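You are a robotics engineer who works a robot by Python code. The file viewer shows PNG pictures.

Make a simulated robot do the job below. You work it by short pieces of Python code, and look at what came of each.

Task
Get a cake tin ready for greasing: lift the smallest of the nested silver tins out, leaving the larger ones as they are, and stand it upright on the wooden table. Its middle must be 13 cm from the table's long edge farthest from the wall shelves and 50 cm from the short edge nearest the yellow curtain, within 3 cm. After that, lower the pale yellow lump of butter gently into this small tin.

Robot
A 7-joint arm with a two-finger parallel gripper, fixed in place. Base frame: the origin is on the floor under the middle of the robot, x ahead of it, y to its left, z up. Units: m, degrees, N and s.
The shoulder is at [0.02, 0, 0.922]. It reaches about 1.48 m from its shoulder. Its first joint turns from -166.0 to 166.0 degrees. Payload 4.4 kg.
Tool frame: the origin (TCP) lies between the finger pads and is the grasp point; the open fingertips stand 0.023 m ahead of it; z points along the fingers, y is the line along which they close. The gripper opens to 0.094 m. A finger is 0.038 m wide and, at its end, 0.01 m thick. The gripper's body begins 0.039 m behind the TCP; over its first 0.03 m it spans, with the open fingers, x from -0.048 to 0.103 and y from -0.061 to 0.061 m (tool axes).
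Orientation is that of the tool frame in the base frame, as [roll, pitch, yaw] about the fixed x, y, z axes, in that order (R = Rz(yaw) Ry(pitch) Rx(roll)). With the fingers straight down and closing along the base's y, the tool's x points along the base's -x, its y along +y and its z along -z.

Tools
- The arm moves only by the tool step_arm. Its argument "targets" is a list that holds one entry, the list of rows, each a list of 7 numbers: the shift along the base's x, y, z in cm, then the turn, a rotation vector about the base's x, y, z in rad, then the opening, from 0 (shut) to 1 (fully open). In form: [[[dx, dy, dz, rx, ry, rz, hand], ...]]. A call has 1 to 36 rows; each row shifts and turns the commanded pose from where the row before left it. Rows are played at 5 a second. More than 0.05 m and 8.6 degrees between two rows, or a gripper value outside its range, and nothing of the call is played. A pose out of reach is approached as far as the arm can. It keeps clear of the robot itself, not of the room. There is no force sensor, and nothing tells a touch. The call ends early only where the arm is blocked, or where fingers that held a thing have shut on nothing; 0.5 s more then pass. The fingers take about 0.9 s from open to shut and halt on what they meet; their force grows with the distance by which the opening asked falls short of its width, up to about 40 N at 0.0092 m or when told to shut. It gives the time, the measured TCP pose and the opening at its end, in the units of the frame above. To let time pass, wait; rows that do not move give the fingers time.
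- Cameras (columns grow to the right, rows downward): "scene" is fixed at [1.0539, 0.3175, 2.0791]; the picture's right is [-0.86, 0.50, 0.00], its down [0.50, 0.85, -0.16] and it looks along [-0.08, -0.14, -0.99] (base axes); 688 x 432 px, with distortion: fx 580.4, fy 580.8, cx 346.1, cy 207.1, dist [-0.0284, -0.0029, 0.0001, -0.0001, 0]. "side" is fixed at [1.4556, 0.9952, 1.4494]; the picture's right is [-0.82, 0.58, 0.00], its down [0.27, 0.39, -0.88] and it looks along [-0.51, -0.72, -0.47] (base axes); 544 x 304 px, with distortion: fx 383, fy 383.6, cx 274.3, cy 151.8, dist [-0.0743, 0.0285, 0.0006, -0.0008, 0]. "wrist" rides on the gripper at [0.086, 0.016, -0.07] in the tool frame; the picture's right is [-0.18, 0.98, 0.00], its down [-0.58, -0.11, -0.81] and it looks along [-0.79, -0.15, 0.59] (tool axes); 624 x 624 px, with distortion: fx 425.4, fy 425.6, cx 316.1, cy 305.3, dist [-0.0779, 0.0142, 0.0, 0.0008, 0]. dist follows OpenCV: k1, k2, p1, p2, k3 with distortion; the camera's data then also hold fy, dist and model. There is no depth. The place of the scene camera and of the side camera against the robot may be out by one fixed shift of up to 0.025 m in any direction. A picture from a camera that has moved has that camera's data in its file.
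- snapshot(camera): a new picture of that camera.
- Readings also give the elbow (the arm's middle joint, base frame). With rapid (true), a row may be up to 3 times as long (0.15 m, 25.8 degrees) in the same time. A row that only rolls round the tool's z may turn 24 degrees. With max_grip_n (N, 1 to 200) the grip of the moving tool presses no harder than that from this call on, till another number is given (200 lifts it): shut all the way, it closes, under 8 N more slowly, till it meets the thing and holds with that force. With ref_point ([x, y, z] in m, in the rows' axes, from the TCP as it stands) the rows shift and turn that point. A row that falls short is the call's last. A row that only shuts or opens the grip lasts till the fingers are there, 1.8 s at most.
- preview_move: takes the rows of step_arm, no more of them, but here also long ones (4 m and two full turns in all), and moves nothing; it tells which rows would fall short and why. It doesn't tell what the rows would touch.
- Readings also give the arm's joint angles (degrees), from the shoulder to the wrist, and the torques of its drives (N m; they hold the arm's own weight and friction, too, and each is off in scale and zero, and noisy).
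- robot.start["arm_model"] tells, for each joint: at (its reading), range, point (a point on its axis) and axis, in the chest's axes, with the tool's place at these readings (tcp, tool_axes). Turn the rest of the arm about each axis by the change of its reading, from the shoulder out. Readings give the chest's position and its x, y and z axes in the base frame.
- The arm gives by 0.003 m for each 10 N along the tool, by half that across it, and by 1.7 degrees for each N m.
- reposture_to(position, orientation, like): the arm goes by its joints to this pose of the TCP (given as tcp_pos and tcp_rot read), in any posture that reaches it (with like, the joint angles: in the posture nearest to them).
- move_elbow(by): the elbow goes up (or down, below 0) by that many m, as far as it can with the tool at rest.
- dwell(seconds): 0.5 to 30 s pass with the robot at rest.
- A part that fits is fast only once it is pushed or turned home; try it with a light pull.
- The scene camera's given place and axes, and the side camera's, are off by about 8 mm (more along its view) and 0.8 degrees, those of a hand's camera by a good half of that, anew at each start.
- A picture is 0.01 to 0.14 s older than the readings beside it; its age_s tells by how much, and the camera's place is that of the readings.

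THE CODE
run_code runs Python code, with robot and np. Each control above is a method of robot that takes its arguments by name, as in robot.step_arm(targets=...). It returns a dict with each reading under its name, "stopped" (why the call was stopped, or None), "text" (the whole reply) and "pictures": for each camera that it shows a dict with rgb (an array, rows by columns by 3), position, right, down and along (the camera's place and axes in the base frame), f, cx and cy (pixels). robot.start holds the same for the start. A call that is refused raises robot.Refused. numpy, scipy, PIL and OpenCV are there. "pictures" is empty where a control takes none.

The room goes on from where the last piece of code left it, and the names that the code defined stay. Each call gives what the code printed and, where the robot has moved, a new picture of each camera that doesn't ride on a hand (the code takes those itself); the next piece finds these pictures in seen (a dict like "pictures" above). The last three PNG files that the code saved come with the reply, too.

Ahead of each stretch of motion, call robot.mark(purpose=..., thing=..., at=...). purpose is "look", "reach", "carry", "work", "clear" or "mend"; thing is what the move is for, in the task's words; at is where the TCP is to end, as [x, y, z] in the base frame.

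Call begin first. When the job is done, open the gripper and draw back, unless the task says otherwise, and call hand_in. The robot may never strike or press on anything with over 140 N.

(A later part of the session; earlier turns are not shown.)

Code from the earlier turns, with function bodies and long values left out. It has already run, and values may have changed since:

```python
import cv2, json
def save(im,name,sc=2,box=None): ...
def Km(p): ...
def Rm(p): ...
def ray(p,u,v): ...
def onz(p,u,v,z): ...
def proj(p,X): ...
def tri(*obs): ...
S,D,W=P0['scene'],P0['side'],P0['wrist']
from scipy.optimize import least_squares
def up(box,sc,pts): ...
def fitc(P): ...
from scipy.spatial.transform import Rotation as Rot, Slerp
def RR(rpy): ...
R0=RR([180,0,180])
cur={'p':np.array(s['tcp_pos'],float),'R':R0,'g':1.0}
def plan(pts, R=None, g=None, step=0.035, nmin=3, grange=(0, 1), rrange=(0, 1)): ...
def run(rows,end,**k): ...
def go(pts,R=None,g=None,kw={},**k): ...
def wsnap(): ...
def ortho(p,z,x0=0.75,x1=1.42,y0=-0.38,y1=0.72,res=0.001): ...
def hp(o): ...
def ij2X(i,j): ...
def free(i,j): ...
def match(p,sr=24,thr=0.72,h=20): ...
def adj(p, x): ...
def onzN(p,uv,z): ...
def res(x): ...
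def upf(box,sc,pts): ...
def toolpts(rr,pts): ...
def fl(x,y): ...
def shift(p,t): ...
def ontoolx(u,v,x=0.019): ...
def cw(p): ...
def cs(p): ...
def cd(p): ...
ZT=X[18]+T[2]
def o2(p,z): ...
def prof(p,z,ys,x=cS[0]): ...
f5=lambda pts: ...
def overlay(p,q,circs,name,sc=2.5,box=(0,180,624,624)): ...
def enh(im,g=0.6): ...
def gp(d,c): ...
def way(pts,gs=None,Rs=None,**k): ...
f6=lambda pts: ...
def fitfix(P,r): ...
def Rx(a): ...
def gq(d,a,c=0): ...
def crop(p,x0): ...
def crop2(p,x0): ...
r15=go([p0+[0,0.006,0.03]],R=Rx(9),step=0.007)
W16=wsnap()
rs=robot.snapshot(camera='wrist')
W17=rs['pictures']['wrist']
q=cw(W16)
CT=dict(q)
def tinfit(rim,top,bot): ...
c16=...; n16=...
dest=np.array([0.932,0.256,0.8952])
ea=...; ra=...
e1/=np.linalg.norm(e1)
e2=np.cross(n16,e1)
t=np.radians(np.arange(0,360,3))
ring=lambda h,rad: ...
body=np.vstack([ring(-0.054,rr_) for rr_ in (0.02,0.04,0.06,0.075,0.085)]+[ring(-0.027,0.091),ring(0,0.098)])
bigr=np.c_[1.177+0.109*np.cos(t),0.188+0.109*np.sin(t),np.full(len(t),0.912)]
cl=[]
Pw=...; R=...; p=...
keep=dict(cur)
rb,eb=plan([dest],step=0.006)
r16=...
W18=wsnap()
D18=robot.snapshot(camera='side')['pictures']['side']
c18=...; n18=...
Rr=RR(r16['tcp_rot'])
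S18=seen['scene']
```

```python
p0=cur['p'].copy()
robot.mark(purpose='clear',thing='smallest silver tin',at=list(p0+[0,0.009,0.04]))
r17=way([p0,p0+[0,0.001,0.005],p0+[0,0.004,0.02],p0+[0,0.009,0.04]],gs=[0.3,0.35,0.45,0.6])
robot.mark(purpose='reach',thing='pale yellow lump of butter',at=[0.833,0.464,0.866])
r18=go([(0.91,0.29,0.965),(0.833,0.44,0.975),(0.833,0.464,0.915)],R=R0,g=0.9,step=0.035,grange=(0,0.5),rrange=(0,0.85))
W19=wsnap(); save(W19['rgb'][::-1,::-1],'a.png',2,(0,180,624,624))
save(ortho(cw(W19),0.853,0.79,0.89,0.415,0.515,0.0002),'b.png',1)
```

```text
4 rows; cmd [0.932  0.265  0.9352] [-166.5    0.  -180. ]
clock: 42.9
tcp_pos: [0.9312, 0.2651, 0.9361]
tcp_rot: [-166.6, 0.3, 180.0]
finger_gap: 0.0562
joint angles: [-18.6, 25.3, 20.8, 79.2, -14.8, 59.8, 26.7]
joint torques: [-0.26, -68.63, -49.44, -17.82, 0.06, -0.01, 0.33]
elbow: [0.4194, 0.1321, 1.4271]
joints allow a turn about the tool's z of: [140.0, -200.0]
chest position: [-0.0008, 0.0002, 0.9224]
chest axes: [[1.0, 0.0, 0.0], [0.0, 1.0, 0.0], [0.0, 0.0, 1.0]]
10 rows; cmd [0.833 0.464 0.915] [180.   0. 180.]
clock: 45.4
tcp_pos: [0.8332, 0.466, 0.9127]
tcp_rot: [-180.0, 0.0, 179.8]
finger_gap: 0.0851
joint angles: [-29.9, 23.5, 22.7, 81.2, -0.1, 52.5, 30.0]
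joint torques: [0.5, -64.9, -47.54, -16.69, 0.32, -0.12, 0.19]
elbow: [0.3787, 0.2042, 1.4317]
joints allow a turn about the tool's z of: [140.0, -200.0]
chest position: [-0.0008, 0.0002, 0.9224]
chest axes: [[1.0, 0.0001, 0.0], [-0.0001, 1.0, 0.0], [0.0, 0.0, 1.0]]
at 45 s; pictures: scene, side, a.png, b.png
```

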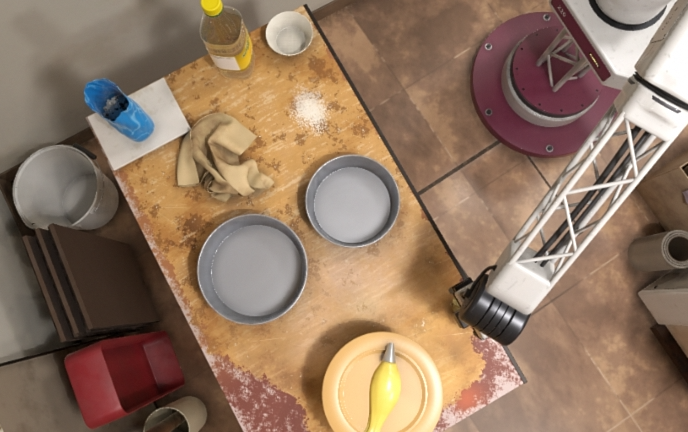

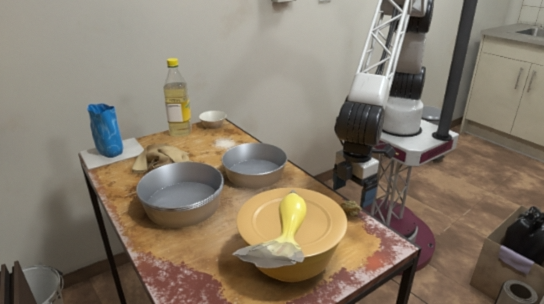

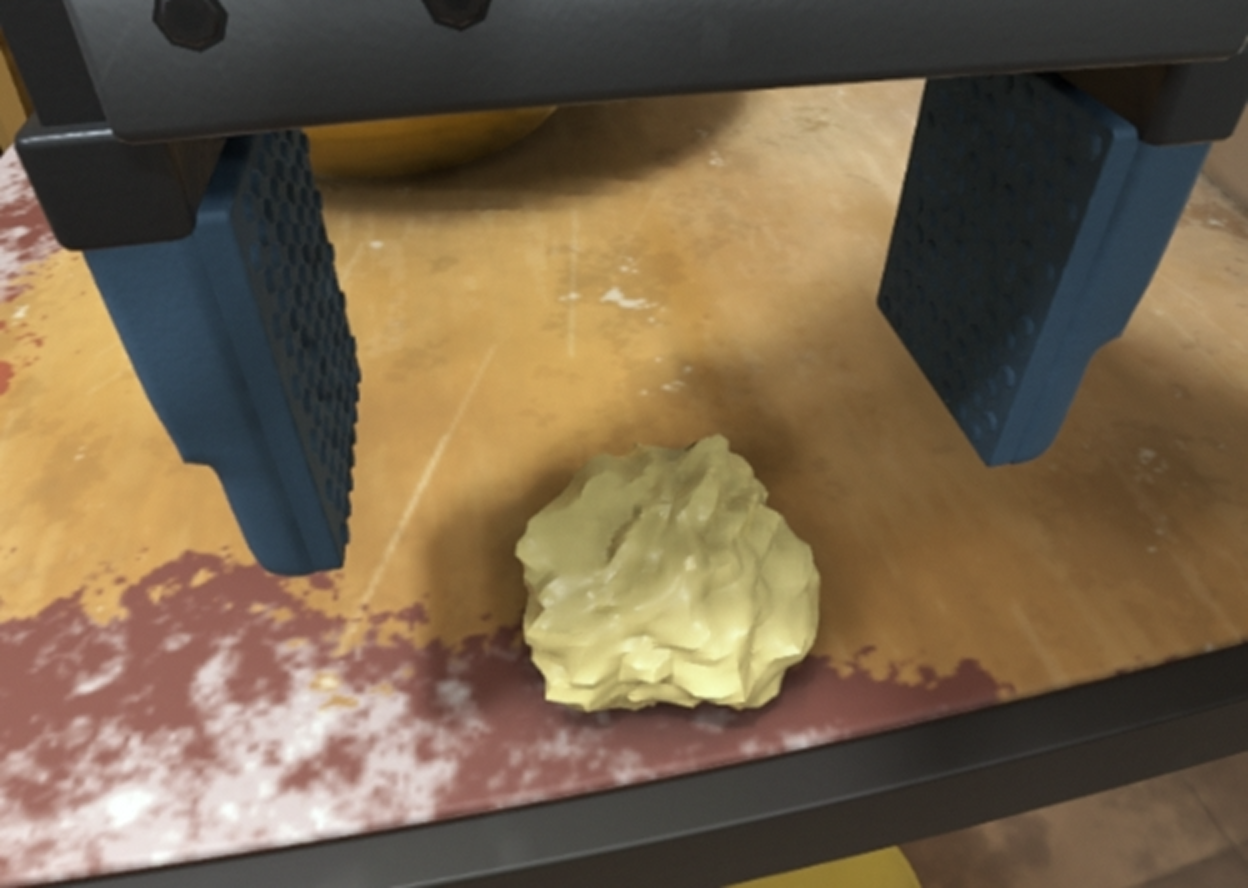

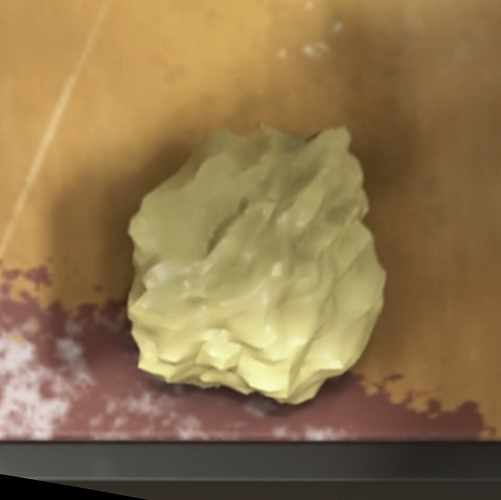

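```python
ra,ea=plan([(0.8335,0.4635,0.867)],g=0.75,step=0.013)
ea['g']=0.0
r19=run(ra+[[0,0,0,0,0,0,0.75],[0,0,0,0,0,0,0.0],[0,0,0,0,0,0,0.0]],ea,max_grip_n=8)
W20=wsnap(); save(W20['rgb'][::-1,::-1],'a.png',2,(0,180,624,624))
```

```text
8 rows; cmd [0.8335 0.4635 0.867 ] [180.   0. 180.]
clock: 49.0
tcp_pos: [0.8322, 0.4662, 0.8666]
tcp_rot: [-179.9, -0.1, 179.8]
finger_gap: 0.0421
joint angles: [-29.8, 26.3, 21.8, 82.9, -0.1, 49.1, 30.0]
joint torques: [0.44, -66.67, -47.56, -15.89, 0.3, -0.09, 0.21]
elbow: [0.397, 0.215, 1.4143]
joints allow a turn about the tool's z of: [140.0, -200.0]
chest position: [-0.0008, 0.0002, 0.9224]
chest axes: [[1.0, 0.0, 0.0], [0.0, 1.0, 0.0], [0.0, 0.0, 1.0]]
at 49 s; pictures: scene, side, a.png
```

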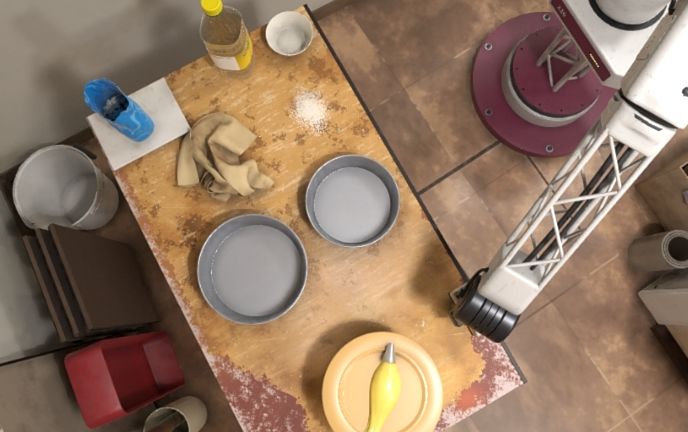

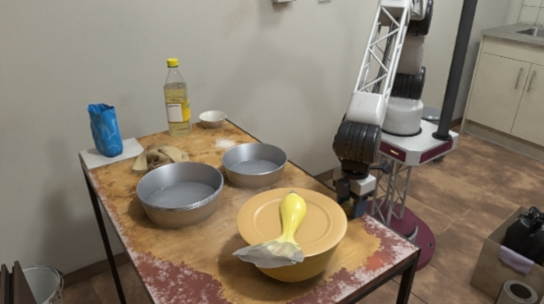

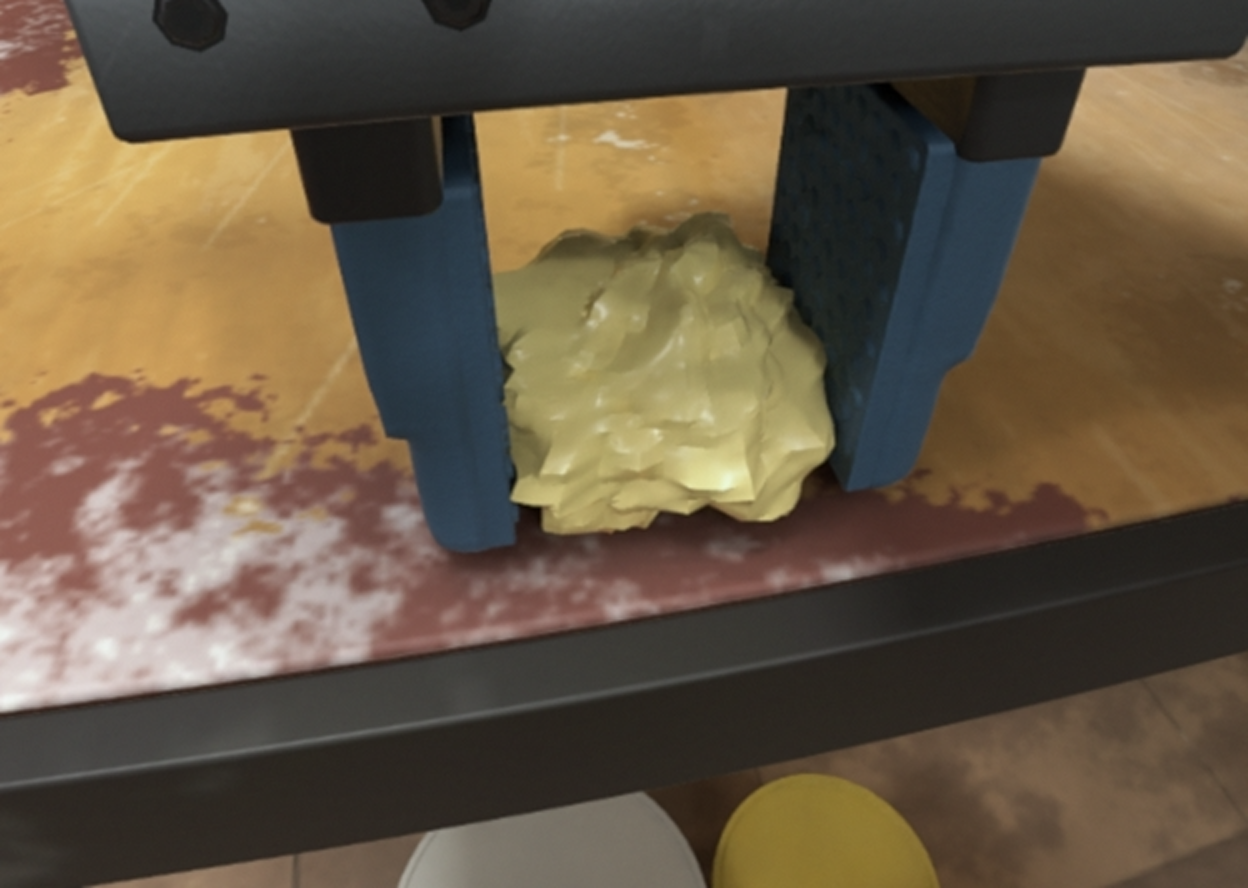

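```python
dest=np.array([0.936,0.161,0.8695])
robot.mark(purpose='carry',thing='pale yellow lump of butter',at=list(dest))
ra,ea=plan([(0.838,0.4635,0.975),(0.90,0.36,0.98),(0.936,0.161,0.985),(0.936,0.161,0.95),dest+[0,0,0.016]],step=0.03)
pp=cur['p']+np.cumsum(np.array(ra)[:,:3],0)/100
dd=np.hypot(pp[:,0]-0.936,pp[:,1]-0.161); print(pp[(dd>0.045)&(dd<0.15)])
assert pp[(dd>0.045)&(dd<0.15),2].min()>0.94
keep=dict(cur); cur.update(ea)
rb,eb=plan([dest],step=0.004); cur.update(keep)
r20=run(ra+rb,eb)
W21=wsnap(); save(W21['rgb'][::-1,::-1],'a.png',2,(0,180,624,624))
```

```text
[[0.8995 0.3024 0.9696]
 [0.9079 0.2741 0.9694]
 [0.9158 0.2457 0.967 ]
 [0.9231 0.2176 0.9617]]
25 rows; cmd [0.936  0.161  0.8695] [180.   0. 180.]
clock: 54.6
tcp_pos: [0.9354, 0.1618, 0.87]
tcp_rot: [-180.0, -0.2, 179.9]
finger_gap: 0.0352
joint angles: [-10.0, 25.1, 22.8, 83.2, -0.1, 49.1, 10.2]
joint torques: [-0.48, -64.47, -47.01, -16.46, 0.17, -0.11, 0.18]
elbow: [0.4386, 0.0739, 1.419]
joints allow a turn about the tool's z of: [160.0, -180.0]
chest position: [-0.0008, 0.0002, 0.9224]
chest axes: [[1.0, 0.0, 0.0], [0.0, 1.0, 0.0], [0.0, 0.0, 1.0]]
at 55 s; pictures: scene, side, a.png
```

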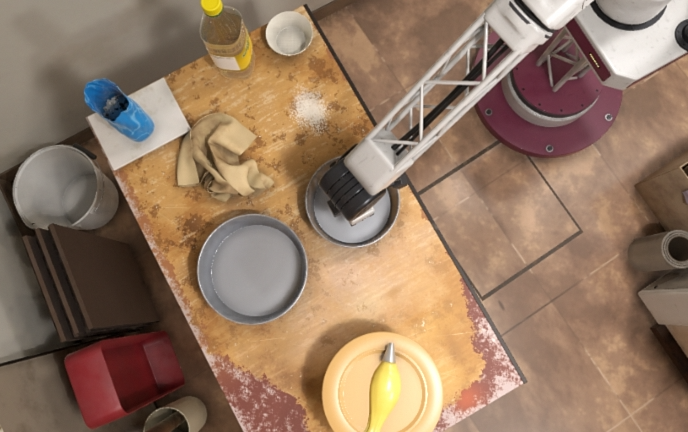

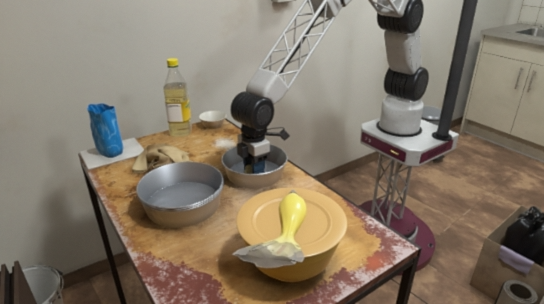

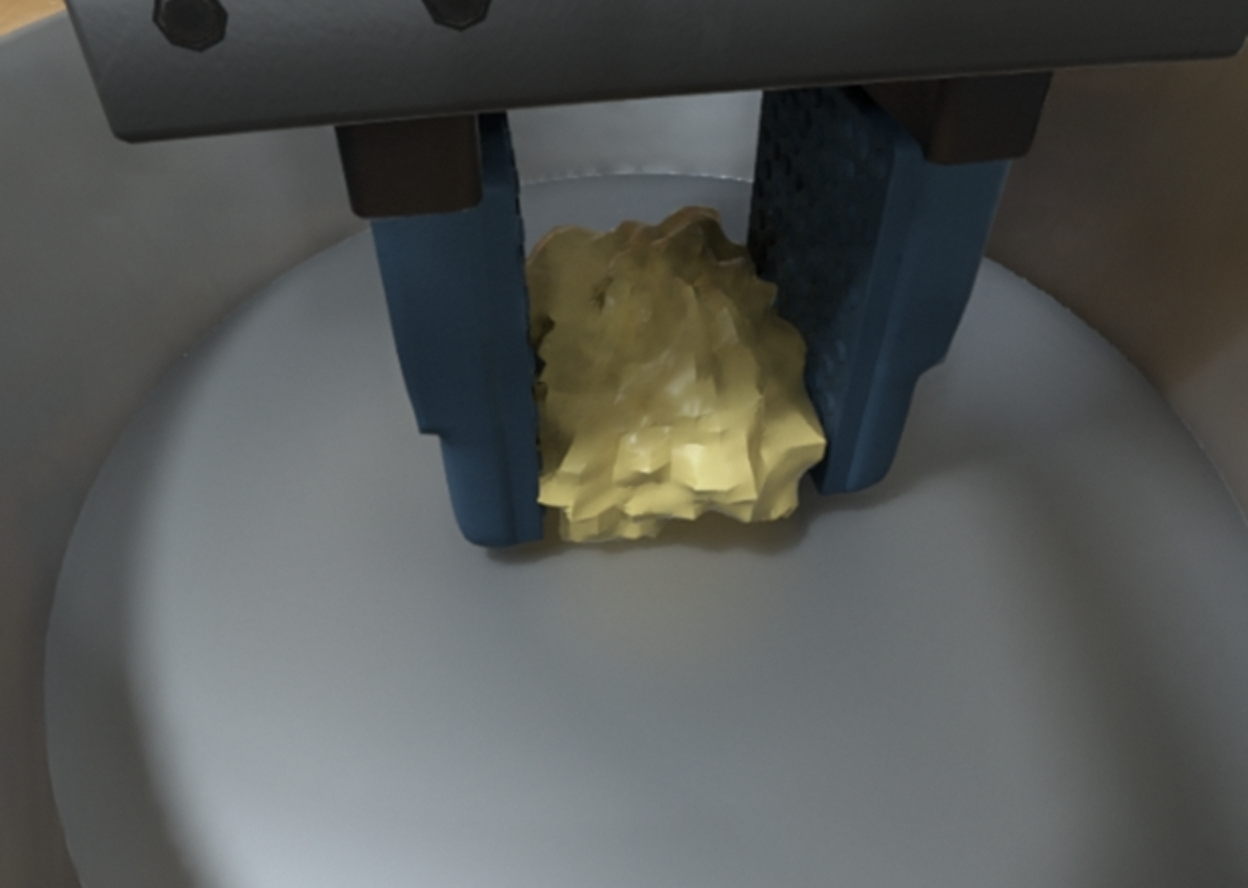

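```python
p0=cur['p'].copy(); end=np.array([0.80,0.21,1.08])
robot.mark(purpose='clear',thing='pale yellow lump of butter',at=list(end))
pre=[[0,0,-0.15,0,0,0,0.5],[0,0,0,0,0,0,0.75],[0,0,0,0,0,0,0.75]]
keep=dict(cur); cur.update({'p':p0-[0,0,0.0015],'g':0.75})
ra,ea=plan([(0.936,0.161,0.96),(0.936,0.161,1.03),end],g=1.0,step=0.035,grange=(0.25,0.9)); cur.update(keep)
r21=run(pre+ra,ea)
W22=wsnap(); save(W22['rgb'][::-1,::-1],'a.png',2,(0,180,624,624))
S22=robot.snapshot(camera='scene')['pictures']['scene']; D22=robot.snapshot(camera='side')['pictures']['side']
save(np.vstack([ortho(cs(S),ZT),ortho(cs(S22),ZT)]),'b.png',1)
save(np.hstack([ortho(cs(S22),0.893,0.80,1.07,0.025,0.295,0.0004)[:675],o2(cs(S22),0.908)[:675]]),'c.png',1)
```

```text
14 rows; cmd [0.8  0.21 1.08] [180.   0. 180.]
clock: 58.0
tcp_pos: [0.7994, 0.2108, 1.0779]
tcp_rot: [-179.9, 0.2, 179.9]
finger_gap: 0.0938
joint angles: [-15.2, 7.8, 19.9, 93.2, -0.2, 58.9, 15.4]
joint torques: [0.22, -48.9, -42.7, -18.05, 0.37, -0.05, 0.17]
elbow: [0.257, 0.0638, 1.5356]
joints allow a turn about the tool's z of: [150.0, -180.0]
chest position: [-0.0008, 0.0002, 0.9224]
chest axes: [[1.0, 0.0, 0.0], [0.0, 1.0, 0.0], [0.0, 0.0, 1.0]]
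at 58 s; pictures: scene, side, a.png, b.png, c.png
```

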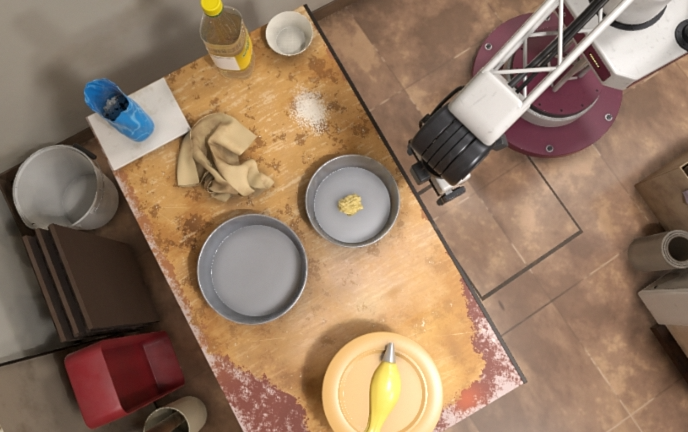

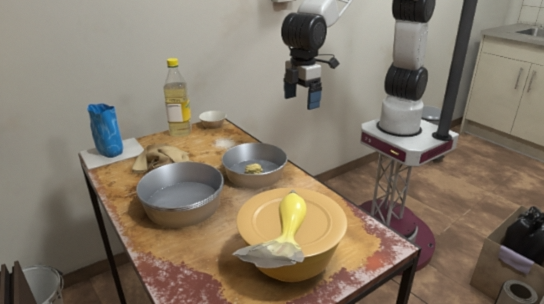

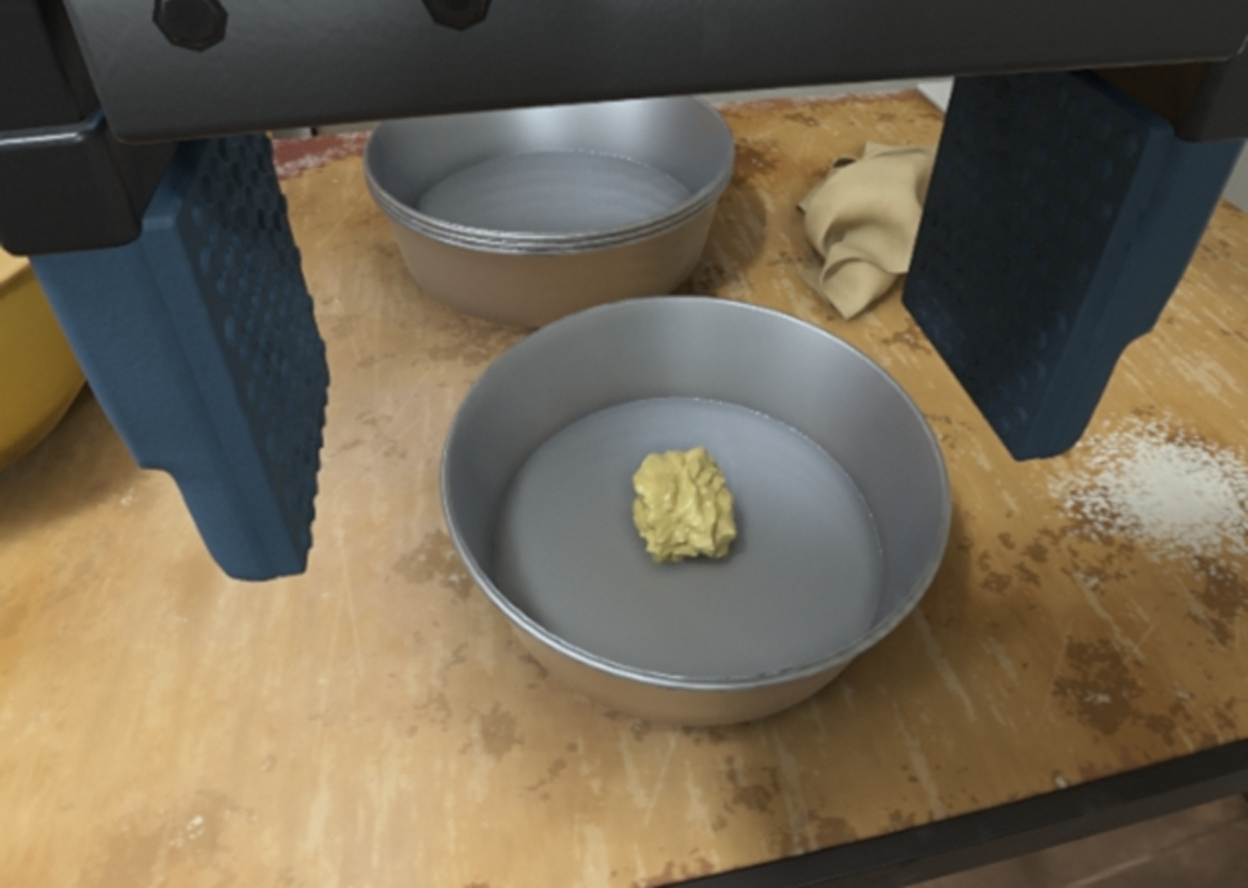

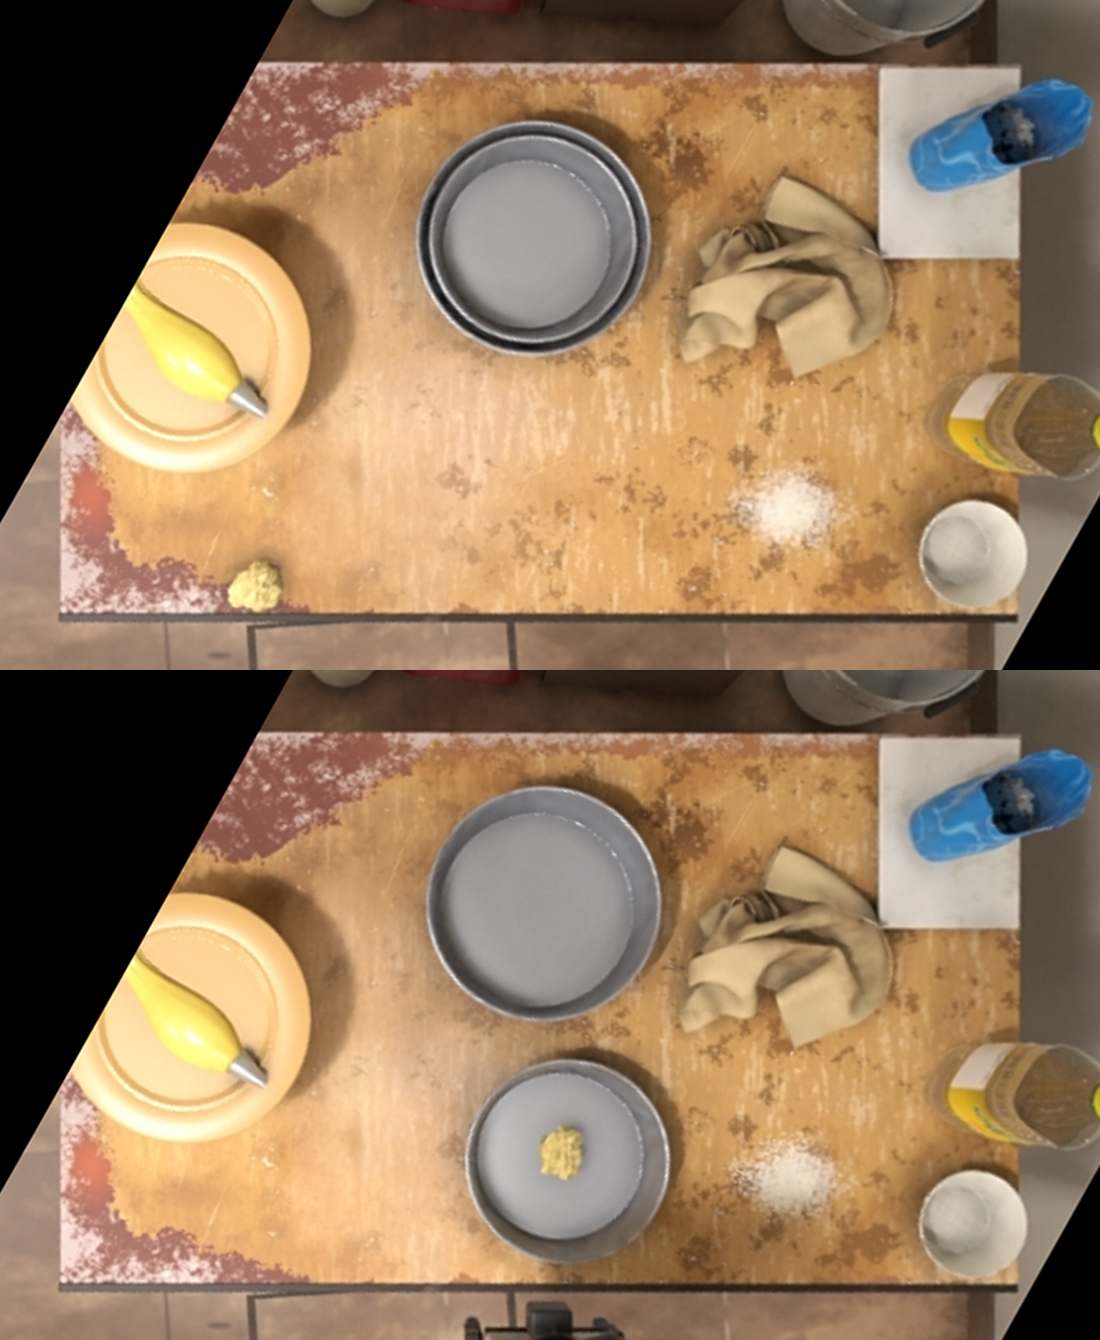

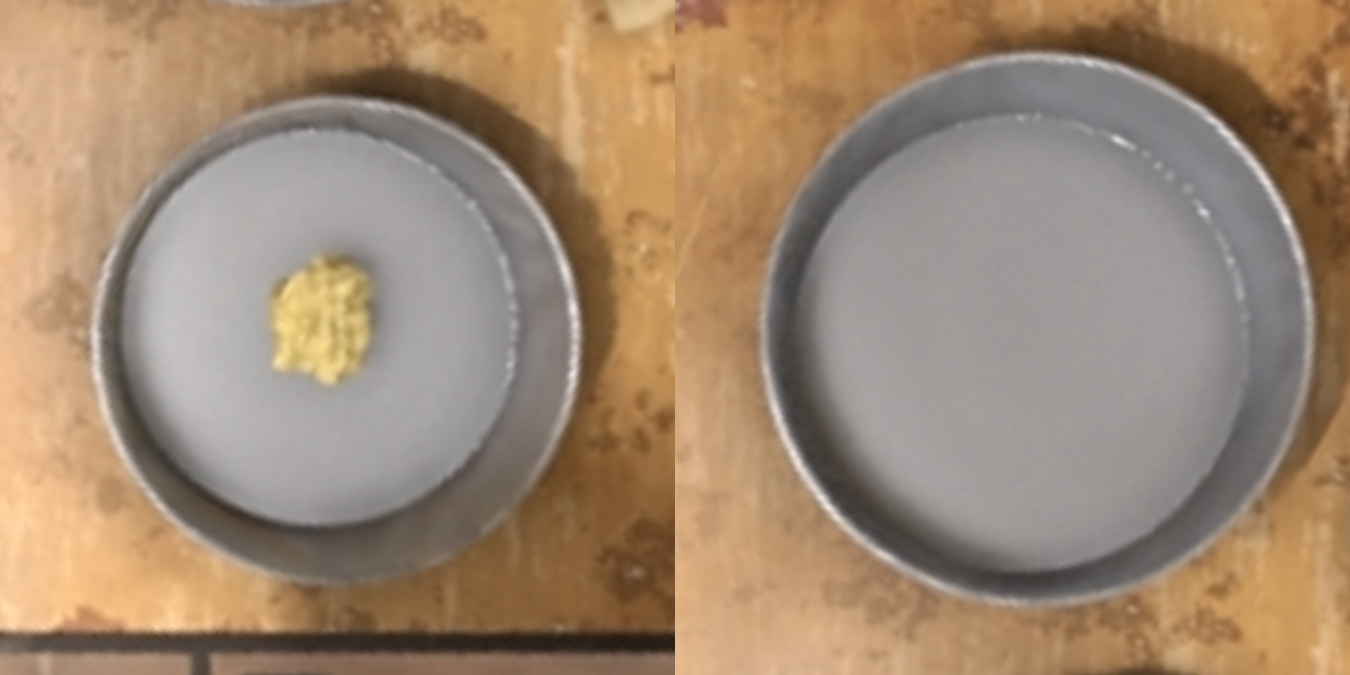

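Request:
hand_in()

```text
Handed in.
```

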